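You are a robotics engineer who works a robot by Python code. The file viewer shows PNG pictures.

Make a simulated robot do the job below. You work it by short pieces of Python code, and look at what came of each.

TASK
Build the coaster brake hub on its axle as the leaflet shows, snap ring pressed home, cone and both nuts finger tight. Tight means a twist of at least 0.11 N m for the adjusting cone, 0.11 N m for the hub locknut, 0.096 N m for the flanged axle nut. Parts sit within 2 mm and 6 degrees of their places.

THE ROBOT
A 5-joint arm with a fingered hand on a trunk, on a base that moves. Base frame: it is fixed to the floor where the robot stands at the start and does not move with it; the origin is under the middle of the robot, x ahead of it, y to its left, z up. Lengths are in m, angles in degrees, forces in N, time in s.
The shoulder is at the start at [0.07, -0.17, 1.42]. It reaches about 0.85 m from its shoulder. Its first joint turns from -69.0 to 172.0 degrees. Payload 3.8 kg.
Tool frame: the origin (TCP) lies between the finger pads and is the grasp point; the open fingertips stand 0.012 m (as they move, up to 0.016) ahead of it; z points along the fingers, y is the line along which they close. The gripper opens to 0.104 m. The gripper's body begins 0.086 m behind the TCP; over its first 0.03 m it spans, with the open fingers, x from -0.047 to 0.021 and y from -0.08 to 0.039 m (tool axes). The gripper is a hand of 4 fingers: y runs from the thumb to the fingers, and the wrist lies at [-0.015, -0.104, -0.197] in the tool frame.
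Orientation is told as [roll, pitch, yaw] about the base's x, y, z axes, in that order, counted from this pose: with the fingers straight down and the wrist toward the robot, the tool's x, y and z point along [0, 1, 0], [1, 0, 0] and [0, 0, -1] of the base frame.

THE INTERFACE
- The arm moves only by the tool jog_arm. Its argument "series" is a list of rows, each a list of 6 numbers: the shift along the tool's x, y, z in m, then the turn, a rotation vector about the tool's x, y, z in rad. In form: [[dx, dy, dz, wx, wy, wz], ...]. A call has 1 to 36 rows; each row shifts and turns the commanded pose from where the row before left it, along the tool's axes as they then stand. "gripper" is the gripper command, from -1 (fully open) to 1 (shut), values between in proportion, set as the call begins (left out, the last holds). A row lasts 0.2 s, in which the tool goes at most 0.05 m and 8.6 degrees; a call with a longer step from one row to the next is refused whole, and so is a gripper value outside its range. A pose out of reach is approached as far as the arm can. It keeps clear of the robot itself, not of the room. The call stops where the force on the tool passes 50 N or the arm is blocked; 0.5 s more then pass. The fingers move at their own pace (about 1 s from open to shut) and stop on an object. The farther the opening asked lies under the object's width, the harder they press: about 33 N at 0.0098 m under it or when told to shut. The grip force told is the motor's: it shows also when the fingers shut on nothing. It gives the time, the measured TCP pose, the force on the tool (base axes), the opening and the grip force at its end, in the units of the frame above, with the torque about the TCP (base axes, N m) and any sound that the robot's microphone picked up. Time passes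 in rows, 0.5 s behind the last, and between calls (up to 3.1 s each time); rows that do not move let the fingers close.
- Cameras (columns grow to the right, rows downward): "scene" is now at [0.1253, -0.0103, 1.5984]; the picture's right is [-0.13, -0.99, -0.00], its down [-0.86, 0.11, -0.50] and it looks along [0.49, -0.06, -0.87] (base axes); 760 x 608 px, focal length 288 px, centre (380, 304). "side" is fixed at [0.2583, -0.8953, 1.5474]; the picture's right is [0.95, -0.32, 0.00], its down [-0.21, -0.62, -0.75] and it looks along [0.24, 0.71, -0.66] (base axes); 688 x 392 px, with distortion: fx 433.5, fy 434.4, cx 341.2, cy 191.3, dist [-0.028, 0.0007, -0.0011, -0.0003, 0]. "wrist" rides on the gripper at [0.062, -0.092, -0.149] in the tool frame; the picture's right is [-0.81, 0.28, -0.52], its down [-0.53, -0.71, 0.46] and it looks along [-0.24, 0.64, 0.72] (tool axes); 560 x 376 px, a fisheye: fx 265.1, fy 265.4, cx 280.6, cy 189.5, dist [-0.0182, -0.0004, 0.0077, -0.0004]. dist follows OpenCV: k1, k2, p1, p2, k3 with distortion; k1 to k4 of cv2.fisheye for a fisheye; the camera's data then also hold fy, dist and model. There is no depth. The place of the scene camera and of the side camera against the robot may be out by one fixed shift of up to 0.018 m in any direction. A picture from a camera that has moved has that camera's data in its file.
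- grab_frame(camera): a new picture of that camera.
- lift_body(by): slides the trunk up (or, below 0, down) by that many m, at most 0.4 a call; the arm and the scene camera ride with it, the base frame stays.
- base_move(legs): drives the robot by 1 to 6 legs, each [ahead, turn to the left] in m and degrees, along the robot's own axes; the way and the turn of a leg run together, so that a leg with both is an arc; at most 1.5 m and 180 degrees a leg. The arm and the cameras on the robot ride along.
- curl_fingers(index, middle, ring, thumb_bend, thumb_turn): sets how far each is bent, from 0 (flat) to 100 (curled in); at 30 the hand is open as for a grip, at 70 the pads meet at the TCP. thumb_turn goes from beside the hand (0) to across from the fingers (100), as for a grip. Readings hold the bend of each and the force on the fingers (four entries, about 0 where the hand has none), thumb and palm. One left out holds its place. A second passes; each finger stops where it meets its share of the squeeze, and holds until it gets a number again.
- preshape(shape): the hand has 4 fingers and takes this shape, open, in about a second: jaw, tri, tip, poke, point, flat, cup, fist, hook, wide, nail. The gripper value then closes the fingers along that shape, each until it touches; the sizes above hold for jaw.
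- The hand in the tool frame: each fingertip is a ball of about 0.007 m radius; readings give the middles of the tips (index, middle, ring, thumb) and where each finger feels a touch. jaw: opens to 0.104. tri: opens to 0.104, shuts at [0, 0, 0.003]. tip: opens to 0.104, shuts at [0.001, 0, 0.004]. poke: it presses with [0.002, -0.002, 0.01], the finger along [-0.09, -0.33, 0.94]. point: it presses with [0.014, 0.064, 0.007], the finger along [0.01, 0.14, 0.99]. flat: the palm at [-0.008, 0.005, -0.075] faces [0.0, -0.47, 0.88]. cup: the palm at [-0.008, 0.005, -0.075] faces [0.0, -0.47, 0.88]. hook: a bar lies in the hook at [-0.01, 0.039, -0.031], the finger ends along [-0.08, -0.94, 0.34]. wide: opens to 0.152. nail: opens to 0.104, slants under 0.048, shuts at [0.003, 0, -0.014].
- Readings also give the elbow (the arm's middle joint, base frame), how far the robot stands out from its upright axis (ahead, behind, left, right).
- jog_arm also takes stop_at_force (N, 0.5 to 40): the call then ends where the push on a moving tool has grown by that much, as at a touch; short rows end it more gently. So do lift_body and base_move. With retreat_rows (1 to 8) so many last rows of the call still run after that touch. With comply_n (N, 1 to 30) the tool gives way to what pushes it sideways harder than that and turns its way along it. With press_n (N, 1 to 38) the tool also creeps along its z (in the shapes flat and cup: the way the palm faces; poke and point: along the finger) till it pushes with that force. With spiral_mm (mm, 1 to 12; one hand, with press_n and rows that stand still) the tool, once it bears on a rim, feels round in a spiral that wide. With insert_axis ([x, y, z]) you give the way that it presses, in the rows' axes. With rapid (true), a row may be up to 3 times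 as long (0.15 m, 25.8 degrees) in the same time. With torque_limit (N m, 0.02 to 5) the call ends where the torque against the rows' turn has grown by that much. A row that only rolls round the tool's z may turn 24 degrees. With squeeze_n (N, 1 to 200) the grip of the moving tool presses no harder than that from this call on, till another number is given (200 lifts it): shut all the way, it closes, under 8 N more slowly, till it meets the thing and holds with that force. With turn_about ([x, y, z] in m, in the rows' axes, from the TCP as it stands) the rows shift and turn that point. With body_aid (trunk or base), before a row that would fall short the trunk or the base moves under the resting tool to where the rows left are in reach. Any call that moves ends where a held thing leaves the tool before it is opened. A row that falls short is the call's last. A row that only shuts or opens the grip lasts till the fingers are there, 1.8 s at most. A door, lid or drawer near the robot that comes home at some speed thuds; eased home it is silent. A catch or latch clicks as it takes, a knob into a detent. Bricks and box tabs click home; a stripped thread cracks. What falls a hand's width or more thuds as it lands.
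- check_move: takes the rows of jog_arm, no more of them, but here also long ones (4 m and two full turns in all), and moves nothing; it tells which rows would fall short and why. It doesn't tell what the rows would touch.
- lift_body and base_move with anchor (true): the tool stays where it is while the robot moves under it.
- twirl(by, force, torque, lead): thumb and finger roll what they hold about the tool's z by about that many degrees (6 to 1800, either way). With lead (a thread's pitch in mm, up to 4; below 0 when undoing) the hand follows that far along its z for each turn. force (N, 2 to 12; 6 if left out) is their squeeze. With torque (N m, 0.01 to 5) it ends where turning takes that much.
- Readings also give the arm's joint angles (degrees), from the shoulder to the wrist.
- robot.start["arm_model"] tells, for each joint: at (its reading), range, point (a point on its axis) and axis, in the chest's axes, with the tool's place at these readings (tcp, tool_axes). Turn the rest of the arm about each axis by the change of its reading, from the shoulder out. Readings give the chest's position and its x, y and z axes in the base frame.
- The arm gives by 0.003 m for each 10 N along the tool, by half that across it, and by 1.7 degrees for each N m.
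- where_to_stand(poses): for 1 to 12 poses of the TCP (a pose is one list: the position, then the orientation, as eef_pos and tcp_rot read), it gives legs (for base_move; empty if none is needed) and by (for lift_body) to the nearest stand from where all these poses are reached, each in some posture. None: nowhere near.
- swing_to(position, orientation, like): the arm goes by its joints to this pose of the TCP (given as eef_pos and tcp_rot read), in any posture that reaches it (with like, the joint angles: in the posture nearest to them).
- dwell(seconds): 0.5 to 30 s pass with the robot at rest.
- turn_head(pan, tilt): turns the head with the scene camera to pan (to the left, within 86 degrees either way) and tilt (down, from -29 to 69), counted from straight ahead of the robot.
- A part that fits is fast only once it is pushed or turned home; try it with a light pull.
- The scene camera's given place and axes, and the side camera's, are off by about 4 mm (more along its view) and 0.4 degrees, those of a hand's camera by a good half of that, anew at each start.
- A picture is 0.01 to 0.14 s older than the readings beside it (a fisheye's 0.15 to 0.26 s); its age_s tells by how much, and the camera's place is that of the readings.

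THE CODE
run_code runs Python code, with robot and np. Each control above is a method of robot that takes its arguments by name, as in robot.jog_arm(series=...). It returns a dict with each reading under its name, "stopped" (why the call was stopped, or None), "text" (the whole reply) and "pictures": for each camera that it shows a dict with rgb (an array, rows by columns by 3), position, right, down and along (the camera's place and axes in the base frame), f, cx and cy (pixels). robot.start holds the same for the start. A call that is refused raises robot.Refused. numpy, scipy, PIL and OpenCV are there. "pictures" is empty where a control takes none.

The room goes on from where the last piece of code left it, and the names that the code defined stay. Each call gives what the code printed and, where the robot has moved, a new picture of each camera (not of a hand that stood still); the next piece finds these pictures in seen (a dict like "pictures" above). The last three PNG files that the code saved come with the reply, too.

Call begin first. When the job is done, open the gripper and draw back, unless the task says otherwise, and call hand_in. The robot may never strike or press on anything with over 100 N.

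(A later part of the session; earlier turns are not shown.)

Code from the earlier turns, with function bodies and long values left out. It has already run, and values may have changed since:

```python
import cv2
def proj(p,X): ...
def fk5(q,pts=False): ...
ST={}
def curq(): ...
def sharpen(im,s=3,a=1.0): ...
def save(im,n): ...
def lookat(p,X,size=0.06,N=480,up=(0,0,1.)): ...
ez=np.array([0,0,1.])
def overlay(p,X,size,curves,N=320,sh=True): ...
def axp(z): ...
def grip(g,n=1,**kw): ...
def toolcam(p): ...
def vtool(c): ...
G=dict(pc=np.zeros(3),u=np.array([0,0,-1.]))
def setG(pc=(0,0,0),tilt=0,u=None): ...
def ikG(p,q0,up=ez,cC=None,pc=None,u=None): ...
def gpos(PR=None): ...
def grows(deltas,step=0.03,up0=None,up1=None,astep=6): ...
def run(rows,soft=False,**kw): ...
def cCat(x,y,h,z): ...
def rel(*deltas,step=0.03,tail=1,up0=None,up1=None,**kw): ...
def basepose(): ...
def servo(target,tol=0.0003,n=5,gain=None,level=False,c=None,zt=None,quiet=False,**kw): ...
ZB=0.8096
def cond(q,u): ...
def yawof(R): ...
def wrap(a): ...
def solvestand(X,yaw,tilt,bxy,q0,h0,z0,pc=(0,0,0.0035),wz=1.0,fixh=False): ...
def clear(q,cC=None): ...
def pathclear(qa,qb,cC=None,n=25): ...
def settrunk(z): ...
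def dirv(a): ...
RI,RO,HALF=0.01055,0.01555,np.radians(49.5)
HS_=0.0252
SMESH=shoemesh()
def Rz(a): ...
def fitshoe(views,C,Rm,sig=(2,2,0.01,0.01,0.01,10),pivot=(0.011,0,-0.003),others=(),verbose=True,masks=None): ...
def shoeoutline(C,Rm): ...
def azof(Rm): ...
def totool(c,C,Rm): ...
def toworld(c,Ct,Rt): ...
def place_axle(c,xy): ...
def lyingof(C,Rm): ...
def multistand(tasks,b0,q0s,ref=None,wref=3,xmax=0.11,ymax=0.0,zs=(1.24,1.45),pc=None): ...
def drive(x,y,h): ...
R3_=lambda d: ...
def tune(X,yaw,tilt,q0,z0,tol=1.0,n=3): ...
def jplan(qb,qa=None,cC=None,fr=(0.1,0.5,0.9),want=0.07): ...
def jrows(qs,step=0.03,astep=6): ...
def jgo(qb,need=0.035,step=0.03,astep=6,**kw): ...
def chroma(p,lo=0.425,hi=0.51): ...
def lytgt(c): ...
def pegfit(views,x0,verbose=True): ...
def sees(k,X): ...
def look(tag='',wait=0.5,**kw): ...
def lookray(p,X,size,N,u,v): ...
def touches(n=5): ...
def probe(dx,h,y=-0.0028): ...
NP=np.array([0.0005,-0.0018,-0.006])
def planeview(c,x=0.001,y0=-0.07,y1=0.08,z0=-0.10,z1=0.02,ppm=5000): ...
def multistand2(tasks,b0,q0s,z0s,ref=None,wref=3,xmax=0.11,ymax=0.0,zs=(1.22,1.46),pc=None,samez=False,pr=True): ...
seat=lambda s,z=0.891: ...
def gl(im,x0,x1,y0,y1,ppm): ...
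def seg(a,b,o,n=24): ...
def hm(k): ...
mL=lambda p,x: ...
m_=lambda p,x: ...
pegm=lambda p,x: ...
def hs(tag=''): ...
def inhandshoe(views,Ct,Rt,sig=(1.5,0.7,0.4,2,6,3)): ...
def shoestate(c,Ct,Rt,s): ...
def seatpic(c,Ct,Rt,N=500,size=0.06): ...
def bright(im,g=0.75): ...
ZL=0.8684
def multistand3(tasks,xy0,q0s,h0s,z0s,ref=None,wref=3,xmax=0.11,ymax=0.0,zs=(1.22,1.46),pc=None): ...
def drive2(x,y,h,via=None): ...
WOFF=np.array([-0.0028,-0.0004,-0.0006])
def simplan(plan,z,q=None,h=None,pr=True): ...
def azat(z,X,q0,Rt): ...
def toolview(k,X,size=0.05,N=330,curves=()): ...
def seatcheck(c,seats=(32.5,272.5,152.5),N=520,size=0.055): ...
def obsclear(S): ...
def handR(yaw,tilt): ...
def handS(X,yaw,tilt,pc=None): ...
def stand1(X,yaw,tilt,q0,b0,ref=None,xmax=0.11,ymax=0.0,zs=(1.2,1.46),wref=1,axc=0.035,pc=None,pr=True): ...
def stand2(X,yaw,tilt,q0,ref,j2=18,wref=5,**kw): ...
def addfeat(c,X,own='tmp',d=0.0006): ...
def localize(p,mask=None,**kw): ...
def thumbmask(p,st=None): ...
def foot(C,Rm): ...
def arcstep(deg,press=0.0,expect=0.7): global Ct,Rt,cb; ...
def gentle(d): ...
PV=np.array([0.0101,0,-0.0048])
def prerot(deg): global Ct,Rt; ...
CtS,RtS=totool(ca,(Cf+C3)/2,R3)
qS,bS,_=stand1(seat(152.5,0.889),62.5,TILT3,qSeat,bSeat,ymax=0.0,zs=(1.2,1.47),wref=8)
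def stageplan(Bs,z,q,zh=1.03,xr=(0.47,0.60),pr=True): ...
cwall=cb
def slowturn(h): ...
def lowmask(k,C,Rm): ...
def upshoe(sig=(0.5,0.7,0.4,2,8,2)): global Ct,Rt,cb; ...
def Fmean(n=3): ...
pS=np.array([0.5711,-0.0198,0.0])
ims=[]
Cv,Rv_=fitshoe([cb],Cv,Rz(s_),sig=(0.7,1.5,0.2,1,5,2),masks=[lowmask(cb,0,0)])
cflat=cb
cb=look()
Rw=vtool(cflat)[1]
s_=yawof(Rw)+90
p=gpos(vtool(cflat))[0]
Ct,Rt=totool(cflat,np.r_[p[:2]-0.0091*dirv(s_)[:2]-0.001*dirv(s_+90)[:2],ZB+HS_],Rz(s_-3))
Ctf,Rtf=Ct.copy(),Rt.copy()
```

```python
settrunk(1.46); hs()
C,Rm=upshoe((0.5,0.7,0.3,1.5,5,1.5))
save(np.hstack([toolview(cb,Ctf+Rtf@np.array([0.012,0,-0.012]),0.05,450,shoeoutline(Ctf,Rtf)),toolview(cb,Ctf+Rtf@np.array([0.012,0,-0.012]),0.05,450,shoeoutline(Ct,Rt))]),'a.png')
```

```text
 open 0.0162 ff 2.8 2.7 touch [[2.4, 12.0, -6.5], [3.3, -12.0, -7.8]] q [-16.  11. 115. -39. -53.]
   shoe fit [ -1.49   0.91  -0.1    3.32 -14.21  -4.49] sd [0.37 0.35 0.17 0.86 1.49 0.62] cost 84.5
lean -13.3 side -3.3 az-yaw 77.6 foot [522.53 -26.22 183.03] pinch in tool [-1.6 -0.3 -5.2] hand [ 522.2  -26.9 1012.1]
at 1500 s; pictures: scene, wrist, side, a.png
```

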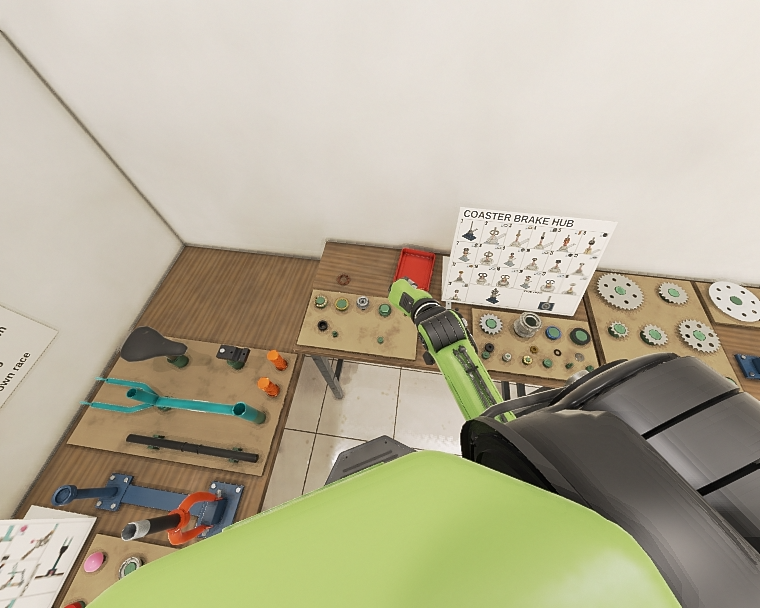

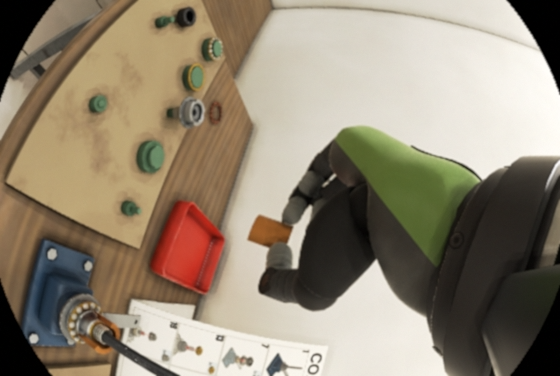

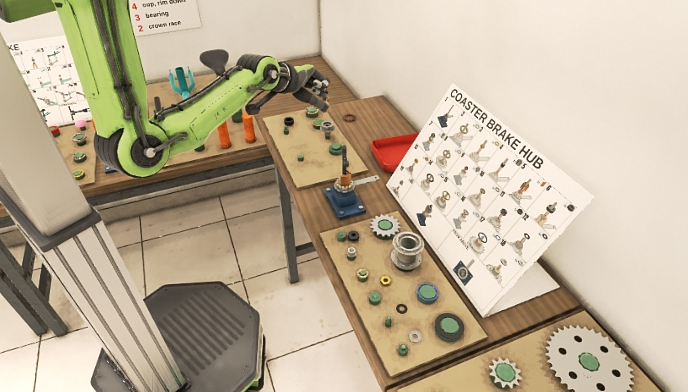

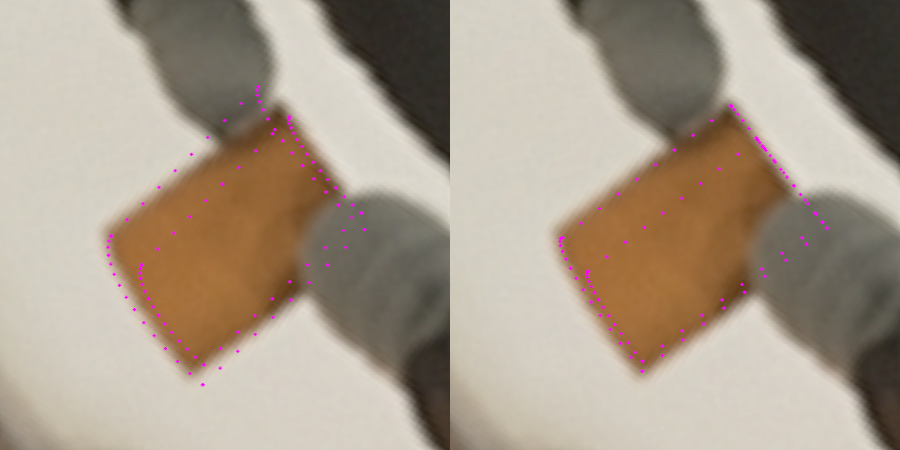

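```python
def wallchroma(p):
    im=np.asarray(p['rgb'],np.float32); return im
def fitwall(k,Ct,Rt,sig=(0.7,0.7,0.5,2,5,3)):
    # against the white wall the blue channel gives the outline without the colour bleed
    t=toolcam(k); B=np.asarray(k['rgb'],np.float32)[...,2]; uv=proj(t,Ct+SMESH.reshape(-1,3)@Rt.T); u0,v0=uv.mean(0).astype(int)
    lo=np.median(B[v0-3:v0+4,u0-6:u0]); hi=np.percentile(B[v0-30:v0+30,u0-32:u0],80)
    I=np.clip((hi-B)/(hi-lo),0,1); global chroma; old=chroma; chroma=lambda p:I
    try:
        m=cv2.erode(thumbmask(k),np.ones((3,3),np.uint8))
        for i in range(3): Ct,Rt=fitshoe([t],Ct,Rt,sig=sig,pivot=(0.0101,0,-0.0045),masks=[m],verbose=i==2)
    finally: chroma=old
    return Ct,Rt
def shoeinfo(c,Ct,Rt):
    C,Rm=toworld(c,Ct,Rt); s_=azof(Rm)
    print('lean',round(np.degrees(np.arcsin(Rm[:,2]@dirv(s_))),1),'side',round(np.degrees(np.arcsin(Rm[:,2]@dirv(s_+90))),1),'az-yaw',round(wrap(s_-yawof(vtool(c)[1])),1),'pinch in tool',np.round((Ct+Rt@PV)*1000,1))
Cw0,Rw0=fitwall(cwall,CtS,RtS); shoeinfo(cwall,Cw0,Rw0); shoeinfo(cwall,CtS,RtS)
Cw,Rw=fitwall(cb,Ct,Rt); shoeinfo(cb,Cw,Rw)
save(np.hstack([toolview(cwall,Ctf+Rtf@np.array([0.012,0,-0.012]),0.05,450,shoeoutline(Cw0,Rw0)),toolview(cb,Ctf+Rtf@np.array([0.012,0,-0.012]),0.05,450,shoeoutline(Cw,Rw))]),'a.png')
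bx,by,bh=basepose()
for t in (-58,-62,-66,-70):
    for yw in (62.5,68):
        q,h,z,e=solvestand(seat(152.5,0.889)-WOFF,yw,t,(bx,by),qS,20,1.36,pc=NP); print(t,yw,np.round(q),round(h,1),round(z,3),round(e,2),{k:round(float(x),3) for k,x in clear(q,cCat(bx,by,h,z)).items() if x<0.05})
    stand1(seat(152.5,0.889),66,t,qS,(bx,by),ymax=0.0,zs=(1.2,1.47),wref=8)
```

```text
shoe fit [-0.29 -0.14 -0.08  0.03 -0.29  0.03] sd [0.53 0.33 0.2  1.03 1.79 0.86] cost 13.4
lean -1.5 side -1.4 az-yaw 88.0 pinch in tool [-0.7 -0.7 -5. ]
lean -0.1 side -0.0 az-yaw 89.4 pinch in tool [ 0.  -1.  -6.1]
   shoe fit [ 0.12  0.09  0.02 -0.   -0.03 -0.28] sd [0.48 0.46 0.11 0.82 1.72 0.67] cost 32.5
lean -13.0 side 0.7 az-yaw 83.6 pinch in tool [-1.  -1.1 -5.8]
-58 62.5 [-16.   4. 107. -27. -65.] 14.9 1.36 0.0 {'axle': 0.012, 'table': 0.049}
-58 68 [-20.  14. 109. -24. -55.] 21.0 1.36 0.0 {'axle': 0.012, 'table': 0.049}
[ 0.514 -0.143  0.889] 66 -58 cost 1.2 base [ 0.023 -0.071 18.052  1.367] q [-21.   5. 109. -24. -64.] cond 3.1 forearm 0.146 {'axle': 0.013}
-62 62.5 [-15.   1. 105. -22. -71.] 13.1 1.36 0.0 {'axle': 0.012, 'table': 0.049}
-62 68 [-19.  11. 107. -20. -61.] 19.0 1.36 0.0 {'axle': 0.012, 'table': 0.049}
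[ 0.514 -0.143  0.889] 66 -62 cost 1.2 base [ 0.023 -0.058 16.559  1.366] q [-21.   5. 108. -18. -67.] cond 3.1 forearm 0.151 {'axle': 0.013}
-66 62.5 [-15.  -1. 103. -16. -76.] 12.0 1.36 0.0 {'axle': 0.013, 'table': 0.048}
-66 68 [-19.   8. 105. -15. -67.] 17.5 1.36 0.0 {'axle': 0.012, 'table': 0.048}
[ 0.514 -0.143  0.889] 66 -66 cost 1.3 base [ 0.025 -0.047 15.26   1.365] q [-22.   5. 106. -13. -70.] cond 3.1 forearm 0.156 {'axle': 0.013}
-70 62.5 [-15.  -2. 100. -11. -80.] 11.2 1.36 0.0 {'axle': 0.013, 'table': 0.041}
-70 68 [-19.   6. 102.  -9. -72.] 16.4 1.36 0.0 {'axle': 0.012, 'table': 0.04}
[ 0.514 -0.143  0.889] 66 -70 cost 1.3 base [ 0.028 -0.036 14.139  1.364] q [-22.   5. 104.  -7. -73.] cond 3.2 forearm 0.161 {'axle': 0.013}
at 1500 s; pictures: a.png
```

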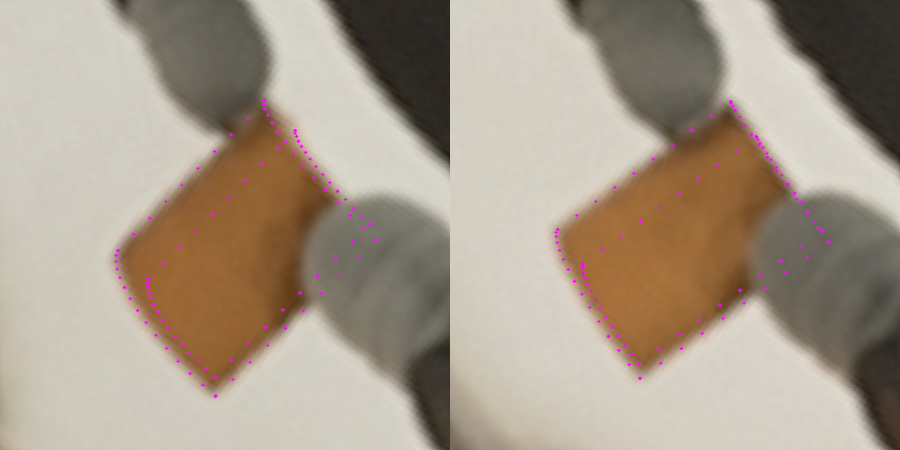

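```python
Ct,Rt=Cw,Rw
TILT3=-67
PVs=np.array([0.0101,0,-0.0050])
print(pathclear(curq(),curq(),cCat(bx,by,17.5,1.46),2),[round(min(clear(curq(),cCat(bx,by,h,1.46)).values()),3) for h in (31,27,23,20,17.5)])
setG(Ct+Rt@PVs,TILT3)
XH=seat(152.5,0.93)+0.05*dirv(152.5)
for X,z in ((np.array([0.52,-0.15,1.03]),1.46),(XH+[0,0,0.10],1.46),(XH,1.36),(seat(152.5,0.892)+0.03*dirv(152.5),1.36),(seat(152.5,0.889),1.36)):
    cC=cCat(bx,by,17.5,z); q,e=ikG(X-WOFF,qS,cC=cC); print(np.round(X,3),np.round(q),round(e,4),round(yawof(cC[1]@fk5(q)[1]),1),{k:round(float(x),3) for k,x in clear(q,cC).items() if x<0.05})
```

```text
{'axle': 0.045, 'table': 0.176, 'left': 0.371, 'fork': 0.503, 'shell': 0.213, 'driver': 0.241, 'leaf': 0.204, 'wall': 0.309} [np.float64(0.084), np.float64(0.058), np.float64(0.045), np.float64(0.044), np.float64(0.045)]
[ 0.52 -0.15  1.03] [-20.  11. 112. -21. -64.] 0.0 68.5 {}
[ 0.469 -0.12   1.03 ] [-26.   2. 117. -19. -74.] 0.0 68.5 {}
[ 0.469 -0.12   0.93 ] [-26.   2. 117. -19. -74.] 0.0 68.5 {}
[ 0.487 -0.129  0.892] [-23.   4. 107. -13. -71.] 0.0 68.6 {'axle': 0.037}
[ 0.514 -0.143  0.889] [-19.   8. 104. -13. -68.] 0.0 68.4 {'axle': 0.013, 'table': 0.046}
at 1500 s; pictures: none, as the robot has not moved
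```

```python
settrunk(1.48); slowturn(18.5); hs()
XH=seat(152.5,0.912)+0.03*dirv(152.5)
p,um=gpos(); print(p,um)
rel(XH+[0,0,0.12]-WOFF-p,step=0.015); hs()
c=look(); WOFF[:2]+=c['w'][:2]; c=look(); print(gpos(vtool(c)),yawof(vtool(c)[1]))
save(toolview(c,Ctf+Rtf@np.array([0.012,0,-0.012]),0.05,450,shoeoutline(Ct,Rt)),'a.png')
```

```text
base [ 0.    -0.054 18.795] None
 open 0.0162 ff 2.8 2.5 touch [[2.0, 12.2, -6.7], [3.0, -11.6, -8.1]] q [-16.  11. 115. -39. -53.]
[ 0.5198 -0.1393  1.0361] [ 0.2336 -0.1228  0.9646]
 open 0.0162 ff 2.8 2.6 touch [[1.9, 12.1, -6.8], [2.9, -12.0, -7.9]] q [-24.   8. 112. -16. -68.]
 loc n=58+14 med=0.27 w=[ 0.6 -0.1  0.6 -1.5 -0.6 -1.1] sdTCP=[0.14 0.23 0.14]
 loc n=58+14 med=0.31 w=[-0.1  0.2  0.6 -1.7 -0.9 -0.6] sdTCP=[0.14 0.23 0.14]
(array([ 0.4855, -0.1274,  1.0312]), array([0.006 , 0.0026, 1.    ])) 70.42218317232083
at 1505 s; pictures: scene, wrist, side, a.png
```

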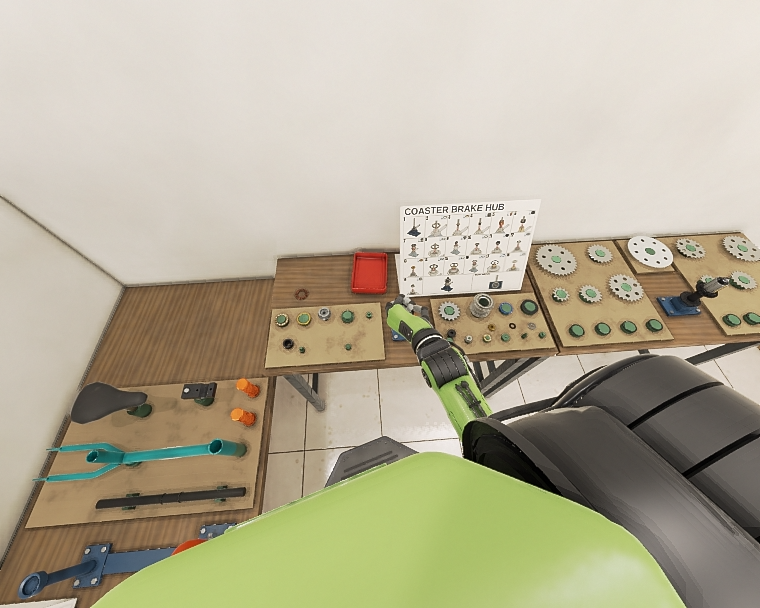

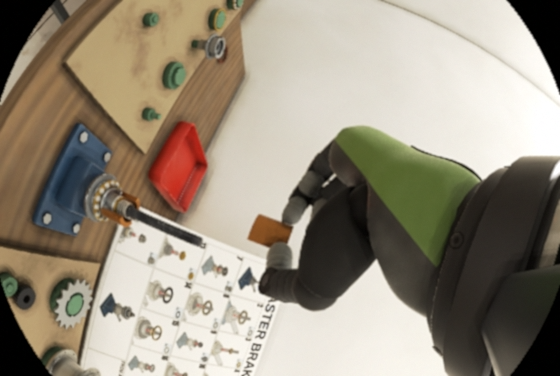

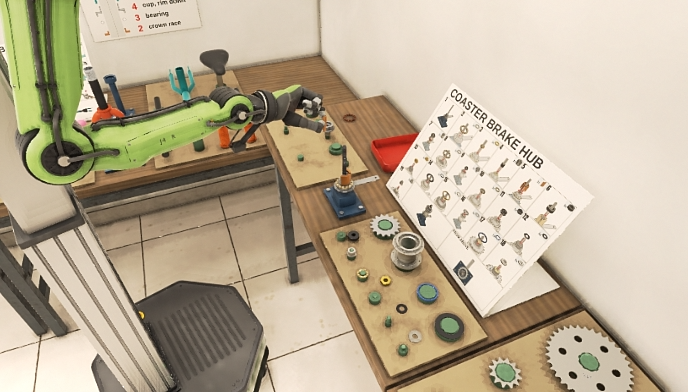

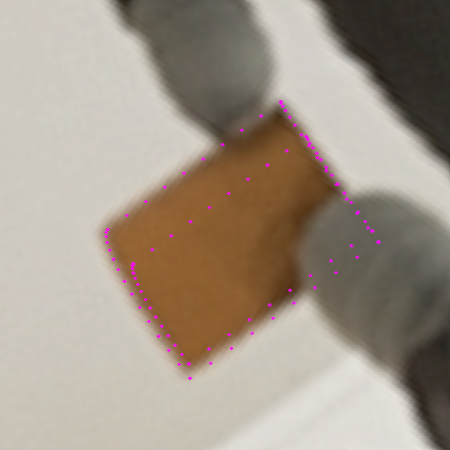

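```python
Ct,Rt=fitwall(c,Ct,Rt); shoeinfo(c,Ct,Rt)
settrunk(1.36); hs()
c=servo(seat(152.5,0.895)+0.016*dirv(152.5),tol=0.0007,n=2,step=0.006)
shoestate(c,Ct,Rt,152.5); print(c['n'],c['w'])
save(bright(seatpic(c,Ct,Rt,700,0.07)),'a.png')
```

```text
shoe fit [ 0.09  0.08  0.01  0.07 -0.15 -0.09] sd [0.51 0.45 0.1  0.76 1.62 0.67] cost 42.4
lean 0.6 side 2.6 az-yaw 83.7 pinch in tool [-0.9 -1.3 -6.2]
 open 0.0162 ff 2.6 2.6 touch [[1.6, 12.3, -6.7], [2.7, -12.0, -8.2]] q [-24.   8. 112. -16. -68.]
  servo 0: err mm [ 13.38  -7.37 -16.91] tilt deg [0.43 0.09] n 30 F [-0.4, -0.6, -1.9] 
  servo 1: err mm [ 1.53 -0.6   0.01] tilt deg [0.23 0.06] n 32 F [-0.1, 0.3, -1.2] 
  servo 2: err mm [ 0.02 -0.13 -0.09] tilt deg [0.34 0.14] n 33 F [0.1, -0.5, -0.5] 
   top(rad,lat) [16.52  0.12] bottom [16.28 -1.03] lowest 6.06 az err 1.5 lean 0.5 side 2.6 F [0.1, -0.5, -0.5] 2.7 2.6
33 [-0.0001 -0.0001  0.     -0.0026  0.0006  0.001 ]
at 1511 s; pictures: scene, wrist, side, a.png
```

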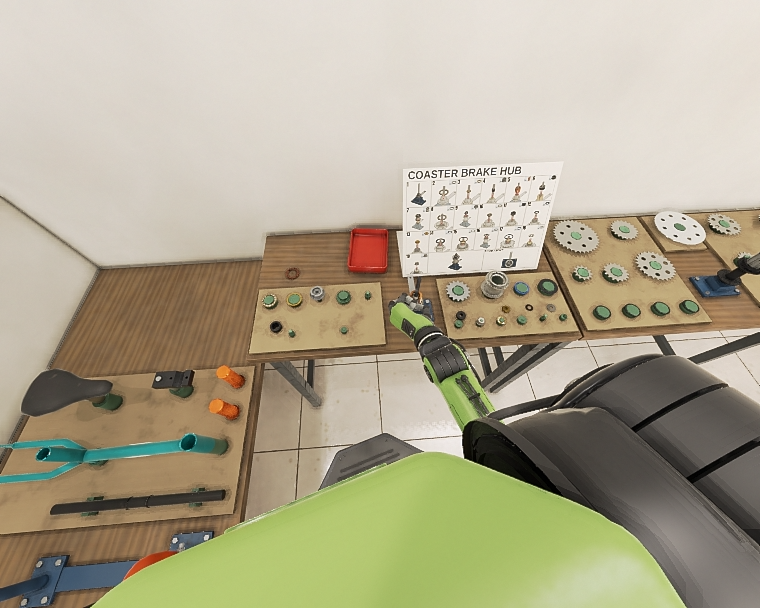

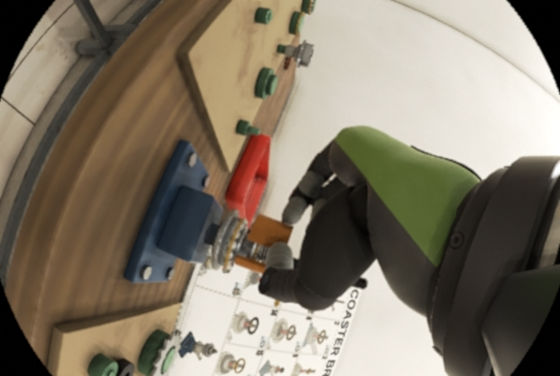

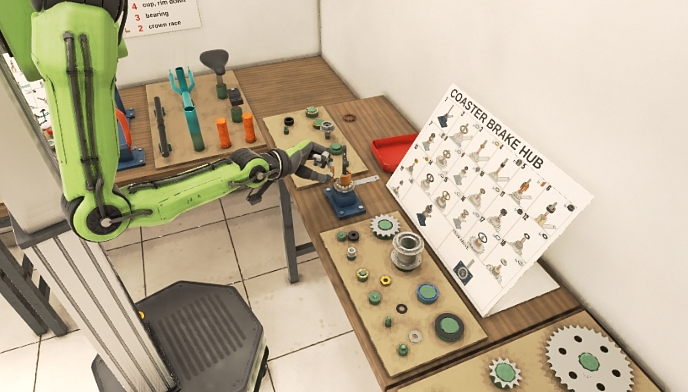

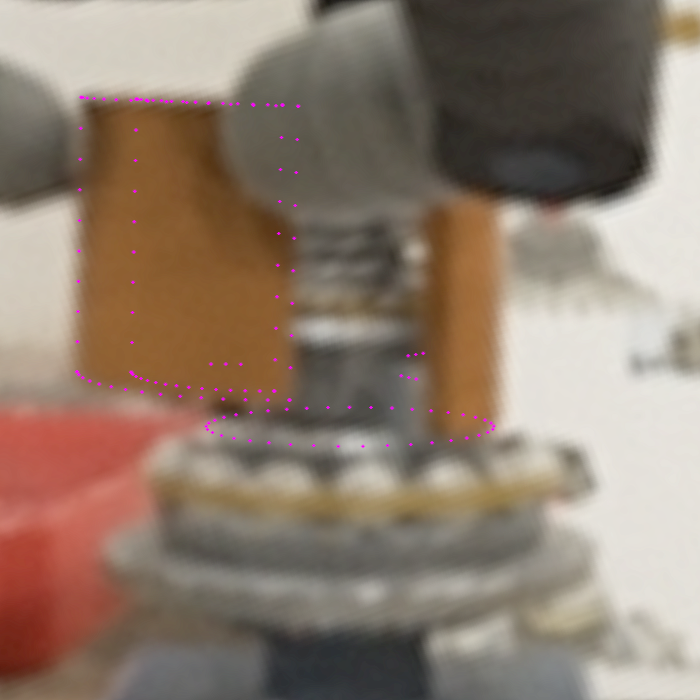

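```python
TILT3=-69; setG(Ct+Rt@PVs,TILT3)
def sst(c,s=152.5):
    C,Rm=toworld(c,Ct,Rt); B=np.c_[dirv(s),dirv(s+90),ez]; top=B.T@(C-axp(ZL)); bot=B.T@(C-Rm[:,2]*HS_-axp(ZL)); low=min((C+Rm@np.array([r_*np.cos(a_),r_*np.sin(a_),-HS_]))[2] for r_ in (RI,0.0144) for a_ in (-HALF,0,HALF))-ZL
    return top,bot,low
def seatstep(c,rad,low,s=152.5,ref='bot'):
    top,bot,lw=sst(c,s); r0=bot[0] if ref=='bot' else top[0]
    d=(rad-r0)*dirv(s)-(0.35*top[1]+0.65*bot[1])*dirv(s+90)*0.8+[0,0,low-lw]
    rel(d,step=0.002); F=Fmean(2); c=look(verbose=False); shoestate(c,Ct,Rt,s); print('      Fmean rad,lat,z',np.round([F@dirv(s),F@dirv(s+90),F[2]],2)); return c
rel([0,0,0.0005]); c=look(verbose=False); shoestate(c,Ct,Rt,152.5)
c=seatstep(c,0.009,0.0035); c=seatstep(c,0.004,0.003); c=seatstep(c,0.002,0.003)
save(bright(seatpic(c,Ct,Rt,700,0.06)),'a.png')
```

```text
top(rad,lat) [16.5  -0.03] bottom [16.24 -1.21] lowest 6.75 az err 1.5 lean 0.6 side 2.7 F [-0.1, 0.5, 0.4] 2.7 2.6
   top(rad,lat) [9.35 0.53] bottom [ 9.08 -0.64] lowest 3.04 az err 1.4 lean 0.6 side 2.7 F [0.1, 0.1, 0.0] 2.7 2.6
      Fmean rad,lat,z [-0.19 -0.08 -0.17]
   top(rad,lat) [3.67 0.96] bottom [ 2.47 -0.47] lowest 2.69 az err 2.1 lean 2.7 side 3.2 F [1.0, -0.6, -0.5] 3.7 2.8
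      Fmean rad,lat,z [-0.01 -0.14 -0.18]
   top(rad,lat) [4.   0.99] bottom [ 2.78 -0.47] lowest 2.52 az err 2.0 lean 2.8 side 3.3 F [0.1, -0.4, -0.6] 3.8 2.7
      Fmean rad,lat,z [-0.13  0.05 -0.36]
at 1519 s; pictures: scene, wrist, side, a.png
```

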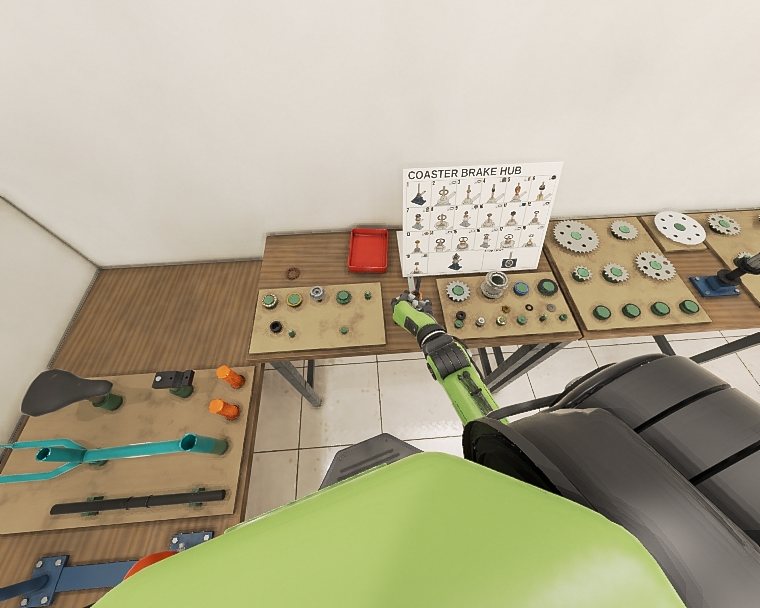

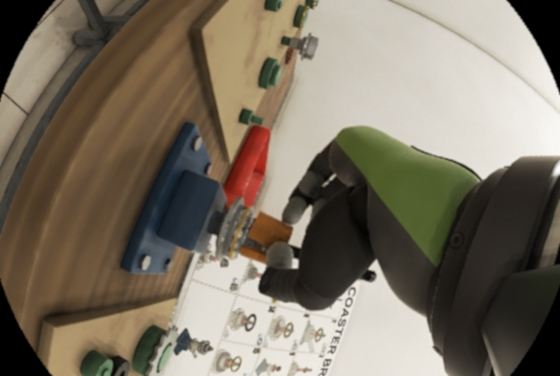

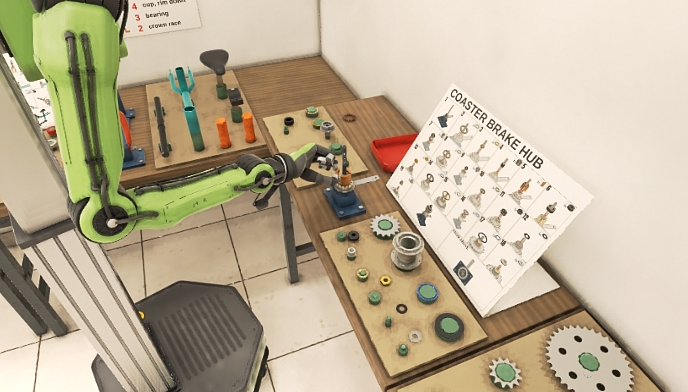

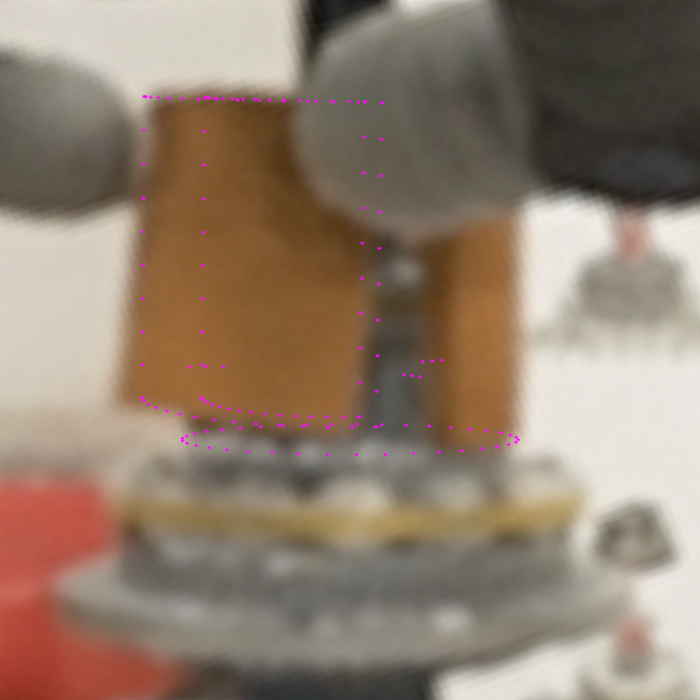

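```python
print(touches(3))
rel(0.012*dirv(152.5)+[0,0,0.002],step=0.002); rel(0.006*dirv(152.5)+[0,0,0.030],step=0.004); hs()
c=look(); 
def fitleft(k,Ct,Rt,sig=(0.5,0.5,0.5,1.5,8,2),maskfn=None):
    t=toolcam(k); B=np.asarray(k['rgb'],np.float32)[...,2]; uv=proj(t,Ct+SMESH.reshape(-1,3)@Rt.T); u0,v0=uv.mean(0).astype(int)
    lo=np.median(B[v0-3:v0+4,u0-6:u0]); hi=np.percentile(B[v0-30:v0+30,u0-32:u0],85)
    I=np.clip((hi-B)/(hi-lo),0,1); global chroma; old=chroma; chroma=lambda p:I
    try:
        m=cv2.erode(thumbmask(k),np.ones((3,3),np.uint8))
        for X_,r_ in [(axp(z),0.008) for z in np.arange(0.89,0.975,0.004)]+[(axp(z),0.018) for z in np.arange(0.86,0.885,0.004)]:
            a=proj(k,X_[None])[0]; rr=np.linalg.norm(proj(k,(X_+r_*np.array(k['down']))[None])[0]-a); cv2.circle(m,(int(a[0]),int(a[1])),int(rr+1),0,-1)
        for i in range(3): Ct,Rt=fitshoe([t],Ct,Rt,sig=sig,pivot=(0.0101,0,-0.0045),masks=[m],verbose=i==2)
    finally: chroma=old
    return Ct,Rt
CtA,RtA=Ct.copy(),Rt.copy(); prerot(-10)
Ct,Rt=fitleft(c,Ct,Rt); shoeinfo(c,Ct,Rt)
save(np.hstack([toolview(c,Ctf+Rtf@np.array([0.012,0,-0.012]),0.05,450,shoeoutline(CtA,RtA)),toolview(c,Ctf+Rtf@np.array([0.012,0,-0.012]),0.05,450,shoeoutline(Ct,Rt))]),'a.png')
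```

```text
(array([ 1.1, 11.2, -8.3]), array([  4.5, -12.2,  -7.7]), array([0.2, 0.1, 0.3]))
 open 0.0161 ff 3.7 2.8 touch [[1.2, 10.6, -8.0], [3.6, -11.1, -7.7]] q [-24.  10. 113. -16. -68.]
 loc n=48+80 med=0.37 w=[-0.4  0.4  0.7 -0.4  0.6 -1.2] sdTCP=[0.1  0.12 0.08]
   shoe fit [ 0.05  0.07  0.   -0.09  0.03 -0.07] sd [0.37 0.35 0.14 0.84 1.66 0.66] cost 72.1
lean -7.1 side 3.0 az-yaw 83.1 pinch in tool [-0.6 -1.5 -6.2]
at 1525 s; pictures: scene, wrist, side, a.png
```

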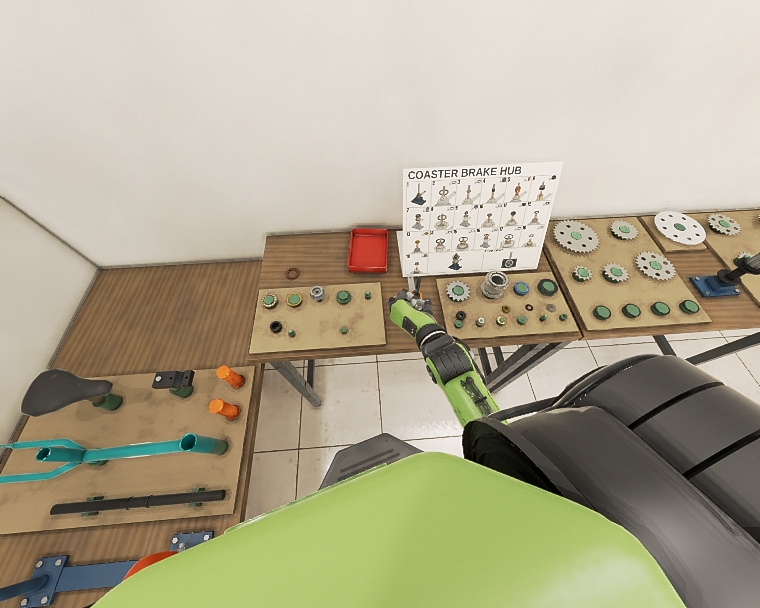

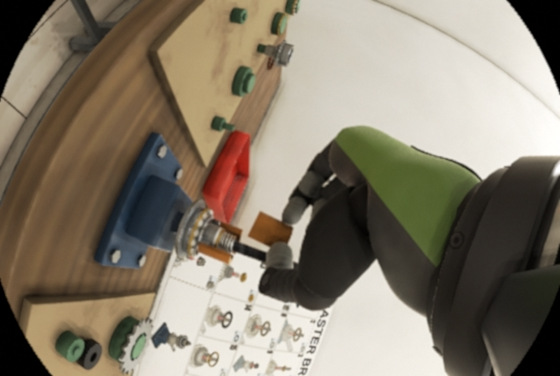

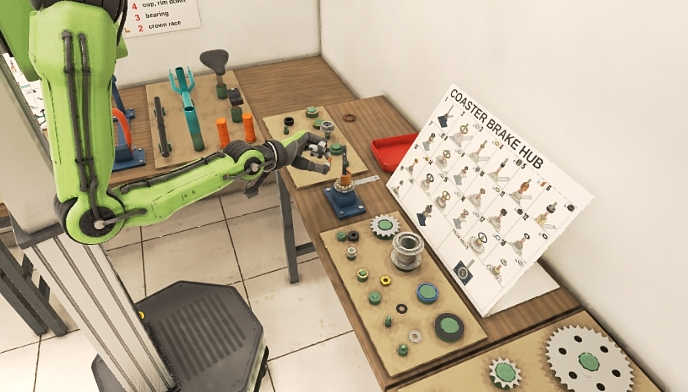

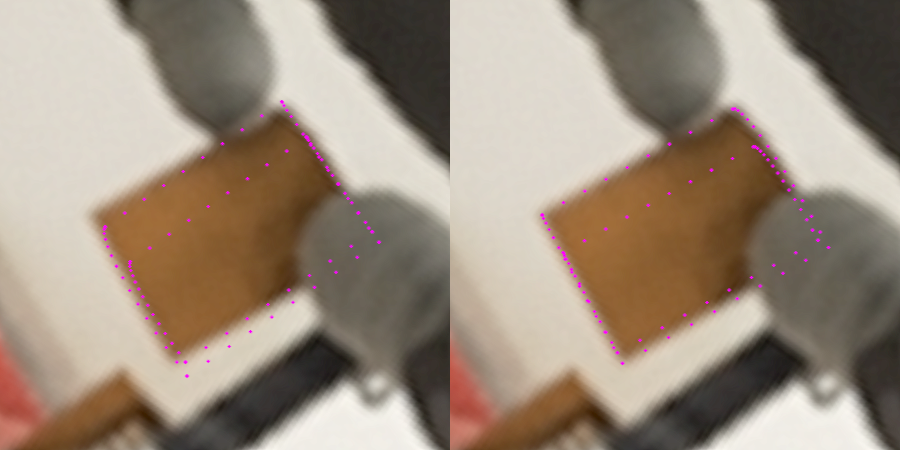

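```python
def Gshoe(lean=2,sidefix=1.0):
    u=Rt[:,2]*np.cos(np.radians(lean))-Rt[:,0]*np.sin(np.radians(lean)); u=u.copy(); u[1]*=sidefix
    setG(Ct+Rt@PVs,u=u); print('u',np.round(G['u'],3),'tilt',np.degrees(np.arctan2(G['u'][0],-G['u'][2])))
Gshoe(2,0.7)
bx,by,bh=basepose()
for h in (bh,17,21):
  for z in (1.33,1.36):
    cC=cCat(bx,by,h,z); q,e=ikG(seat(152.5,0.889)-WOFF,curq(),cC=cC); R=cC[1]@fk5(q)[1]; print(round(h,1),z,np.round(q),round(e,4),'shoe az',round(azof(R@Rt)%360,1),round(cond(q,G['u']),1),{k:round(float(x),3) for k,x in clear(q,cC).items() if x<0.05})
```

```text
u [-0.976 -0.051 -0.214] tilt -77.6460464808932
18.8 1.33 [-22.  11. 106.  -5. -74.] 0.0 shoe az 157.1 3.5 {'axle': 0.012, 'table': 0.025}
18.8 1.36 [-21.  10.  99.   0. -76.] 0.0 shoe az 156.5 3.3 {'axle': 0.012, 'table': 0.026}
17 1.33 [-21.   8. 106.  -6. -78.] 0.0 shoe az 154.3 3.3 {'axle': 0.012, 'table': 0.027}
17 1.36 [-20.   7.  99.  -1. -78.] 0.0 shoe az 154.0 3.3 {'axle': 0.013, 'table': 0.027}
21 1.33 [-24.  16. 106.  -3. -70.] 0.0 shoe az 160.7 3.8 {'axle': 0.012, 'table': 0.023}
21 1.36 [-23.  14.  99.   2. -72.] 0.0 shoe az 159.8 3.4 {'axle': 0.012, 'table': 0.023}
at 1525 s; pictures: none, as the robot has not moved
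```

```python
def slowrel(d,astep=1.0,step=0.002,up1=None):
    um=gpos()[1]; return run(grows([np.array(d,float)],step,um,up1,astep)+[[0]*6])
slowrel(0.018*dirv(152.5)+[0,0.012,0]); hs()
slowturn(16.6); hs()
c=look(); WOFF[:2]+=c['w'][:2]; c=look(); Ct,Rt=fitleft(c,Ct,Rt); shoeinfo(c,Ct,Rt); shoestate(c,Ct,Rt,152.5)
save(toolview(c,Ctf+Rtf@np.array([0.012,0,-0.012]),0.05,450,shoeoutline(Ct,Rt)),'a.png')
```

```text
open 0.0161 ff 3.7 2.8 touch [[1.3, 11.2, -8.0], [3.7, -12.2, -8.1]] q [-26.   3. 110.  -6. -82.]
base [ 0.001 -0.054 16.487] None
 open 0.0161 ff 3.6 2.8 touch [[1.2, 11.7, -7.9], [4.1, -12.7, -7.8]] q [-26.   3. 110.  -6. -82.]
 loc n=25+77 med=0.43 w=[-1.4  1.  -1.2 -1.7  1.1 -1.4] sdTCP=[0.14 0.15 0.08]
 loc n=26+78 med=0.36 w=[-0.1  0.2 -1.1 -2.   1.5 -1.4] sdTCP=[0.12 0.14 0.08]
   shoe fit [ 0.06  0.02 -0.01  0.08 -0.02  0.09] sd [0.4  0.33 0.13 0.79 1.68 0.67] cost 30.2
lean 1.6 side 0.6 az-yaw 83.3 pinch in tool [-0.5 -1.5 -6.4]
   top(rad,lat) [38.38  8.54] bottom [37.69  8.27] lowest 34.60 az err 0.9 lean 1.6 side 0.6 F [-1.0, 0.4, 0.2] 3.7 2.8
at 1530 s; pictures: scene, wrist, side, a.png
```

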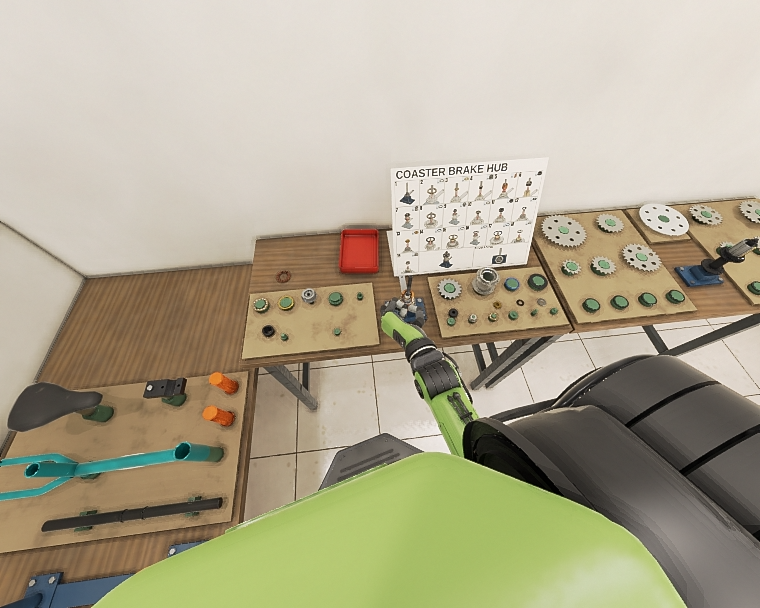

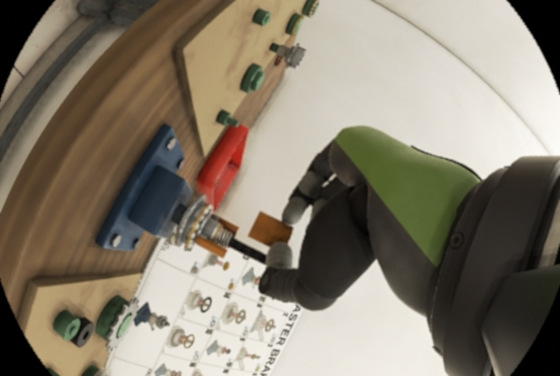

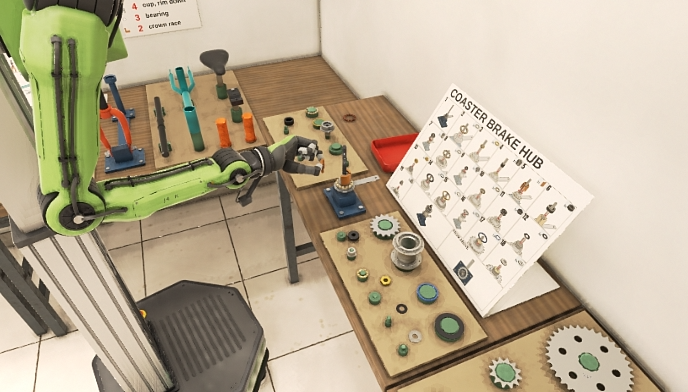

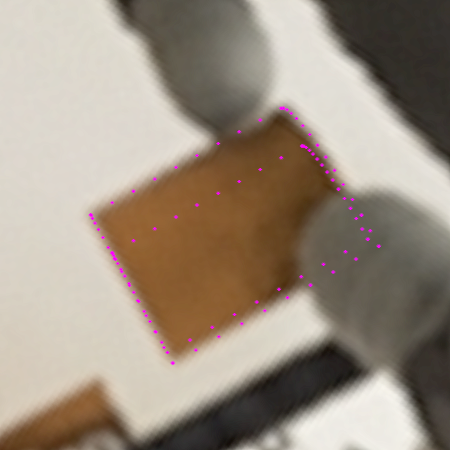

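```python
c=seatstep(c,0.018,0.010); c=seatstep(c,0.010,0.004); c=seatstep(c,0.005,0.003); hs()
save(bright(seatpic(c,Ct,Rt,700,0.06)),'a.png')
```

```text
top(rad,lat) [17.94  2.85] bottom [17.25  2.55] lowest 10.81 az err 1.0 lean 1.6 side 0.7 F [0.5, -0.3, 0.7] 3.7 2.8
      Fmean rad,lat,z [ 0.24  0.01 -0.36]
   top(rad,lat) [9.97 0.29] bottom [ 9.26 -0.01] lowest 4.24 az err 0.8 lean 1.6 side 0.7 F [-0.9, 0.7, 0.1] 3.8 2.8
      Fmean rad,lat,z [-0.03  0.36  0.01]
   top(rad,lat) [6.41 0.52] bottom [5.72 0.23] lowest 3.02 az err 0.9 lean 1.6 side 0.7 F [0.4, -0.2, -0.5] 3.8 2.8
      Fmean rad,lat,z [ 0.2   0.07 -0.02]
 open 0.0161 ff 3.8 2.8 touch [[0.5, 11.4, -8.6], [3.9, -12.6, -7.7]] q [-20.   6. 100.  -1. -79.]
at 1541 s; pictures: scene, wrist, side, a.png
```

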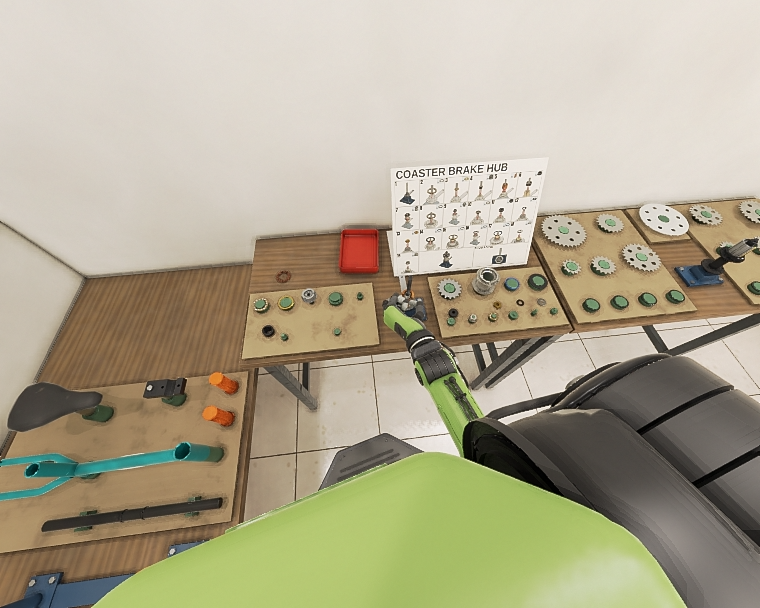

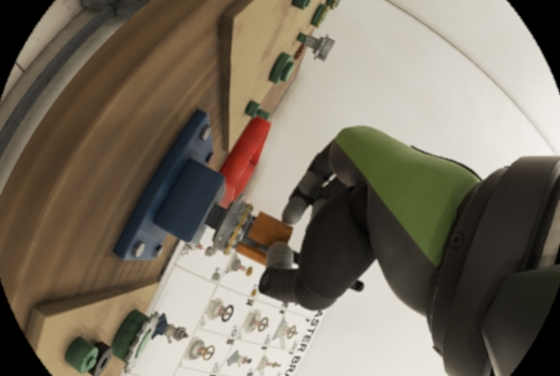

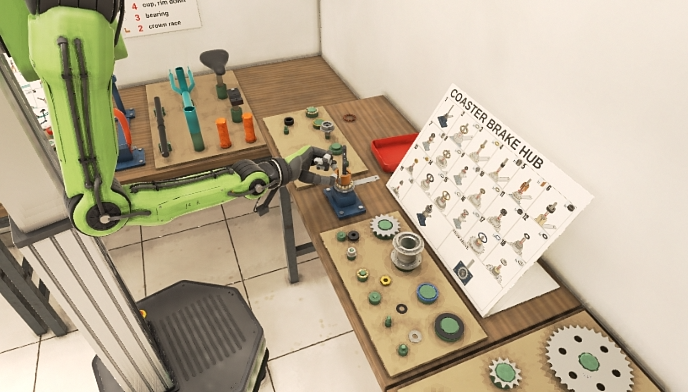

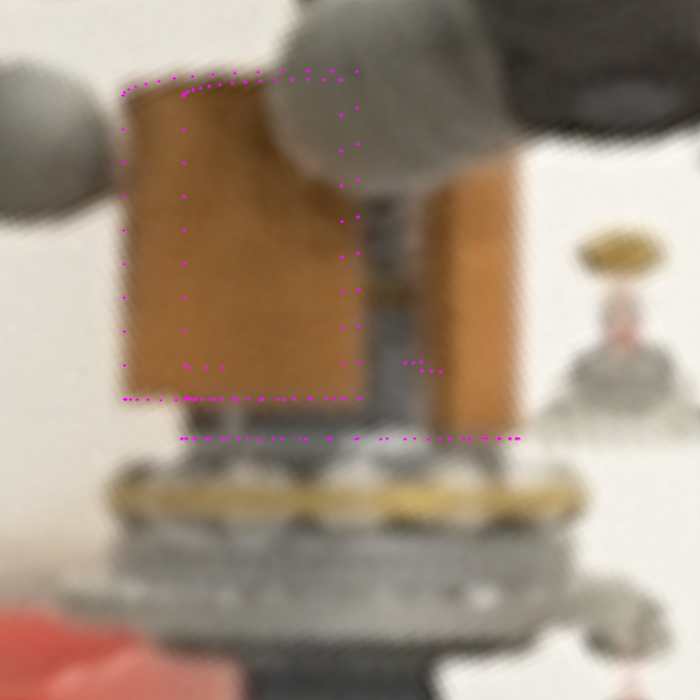

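```python
ims=[]
for rad in (0.003,0.0013,0.0002):
    c=seatstep(c,rad,0.0027); ims.append(bright(seatpic(c,Ct,Rt,440,0.05)))
hs()
save(np.hstack(ims),'a.png')
```

```text
top(rad,lat) [3.08 1.15] bottom [2.42 0.9 ] lowest 2.74 az err 1.0 lean 1.5 side 0.6 F [-0.1, -0.4, -0.8] 3.8 2.7
      Fmean rad,lat,z [ 0.01 -0.06 -0.36]
   top(rad,lat) [ 1.75 -0.71] bottom [ 1.06 -1.  ] lowest 2.28 az err 0.9 lean 1.6 side 0.7 F [0.6, -0.4, 0.4] 3.8 2.8
      Fmean rad,lat,z [ 0.06 -0.1  -0.5 ]
   top(rad,lat) [1.57 0.12] bottom [ 0.87 -0.19] lowest 3.02 az err 0.8 lean 1.6 side 0.7 F [0.1, -0.5, -0.8] 3.9 2.8
      Fmean rad,lat,z [ 0.01  0.47 -0.3 ]
 open 0.0161 ff 3.9 2.8 touch [[0.5, 11.3, -7.7], [3.6, -11.8, -8.2]] q [-19.   6.  99.  -2. -79.]
at 1547 s; pictures: scene, wrist, side, a.png
```

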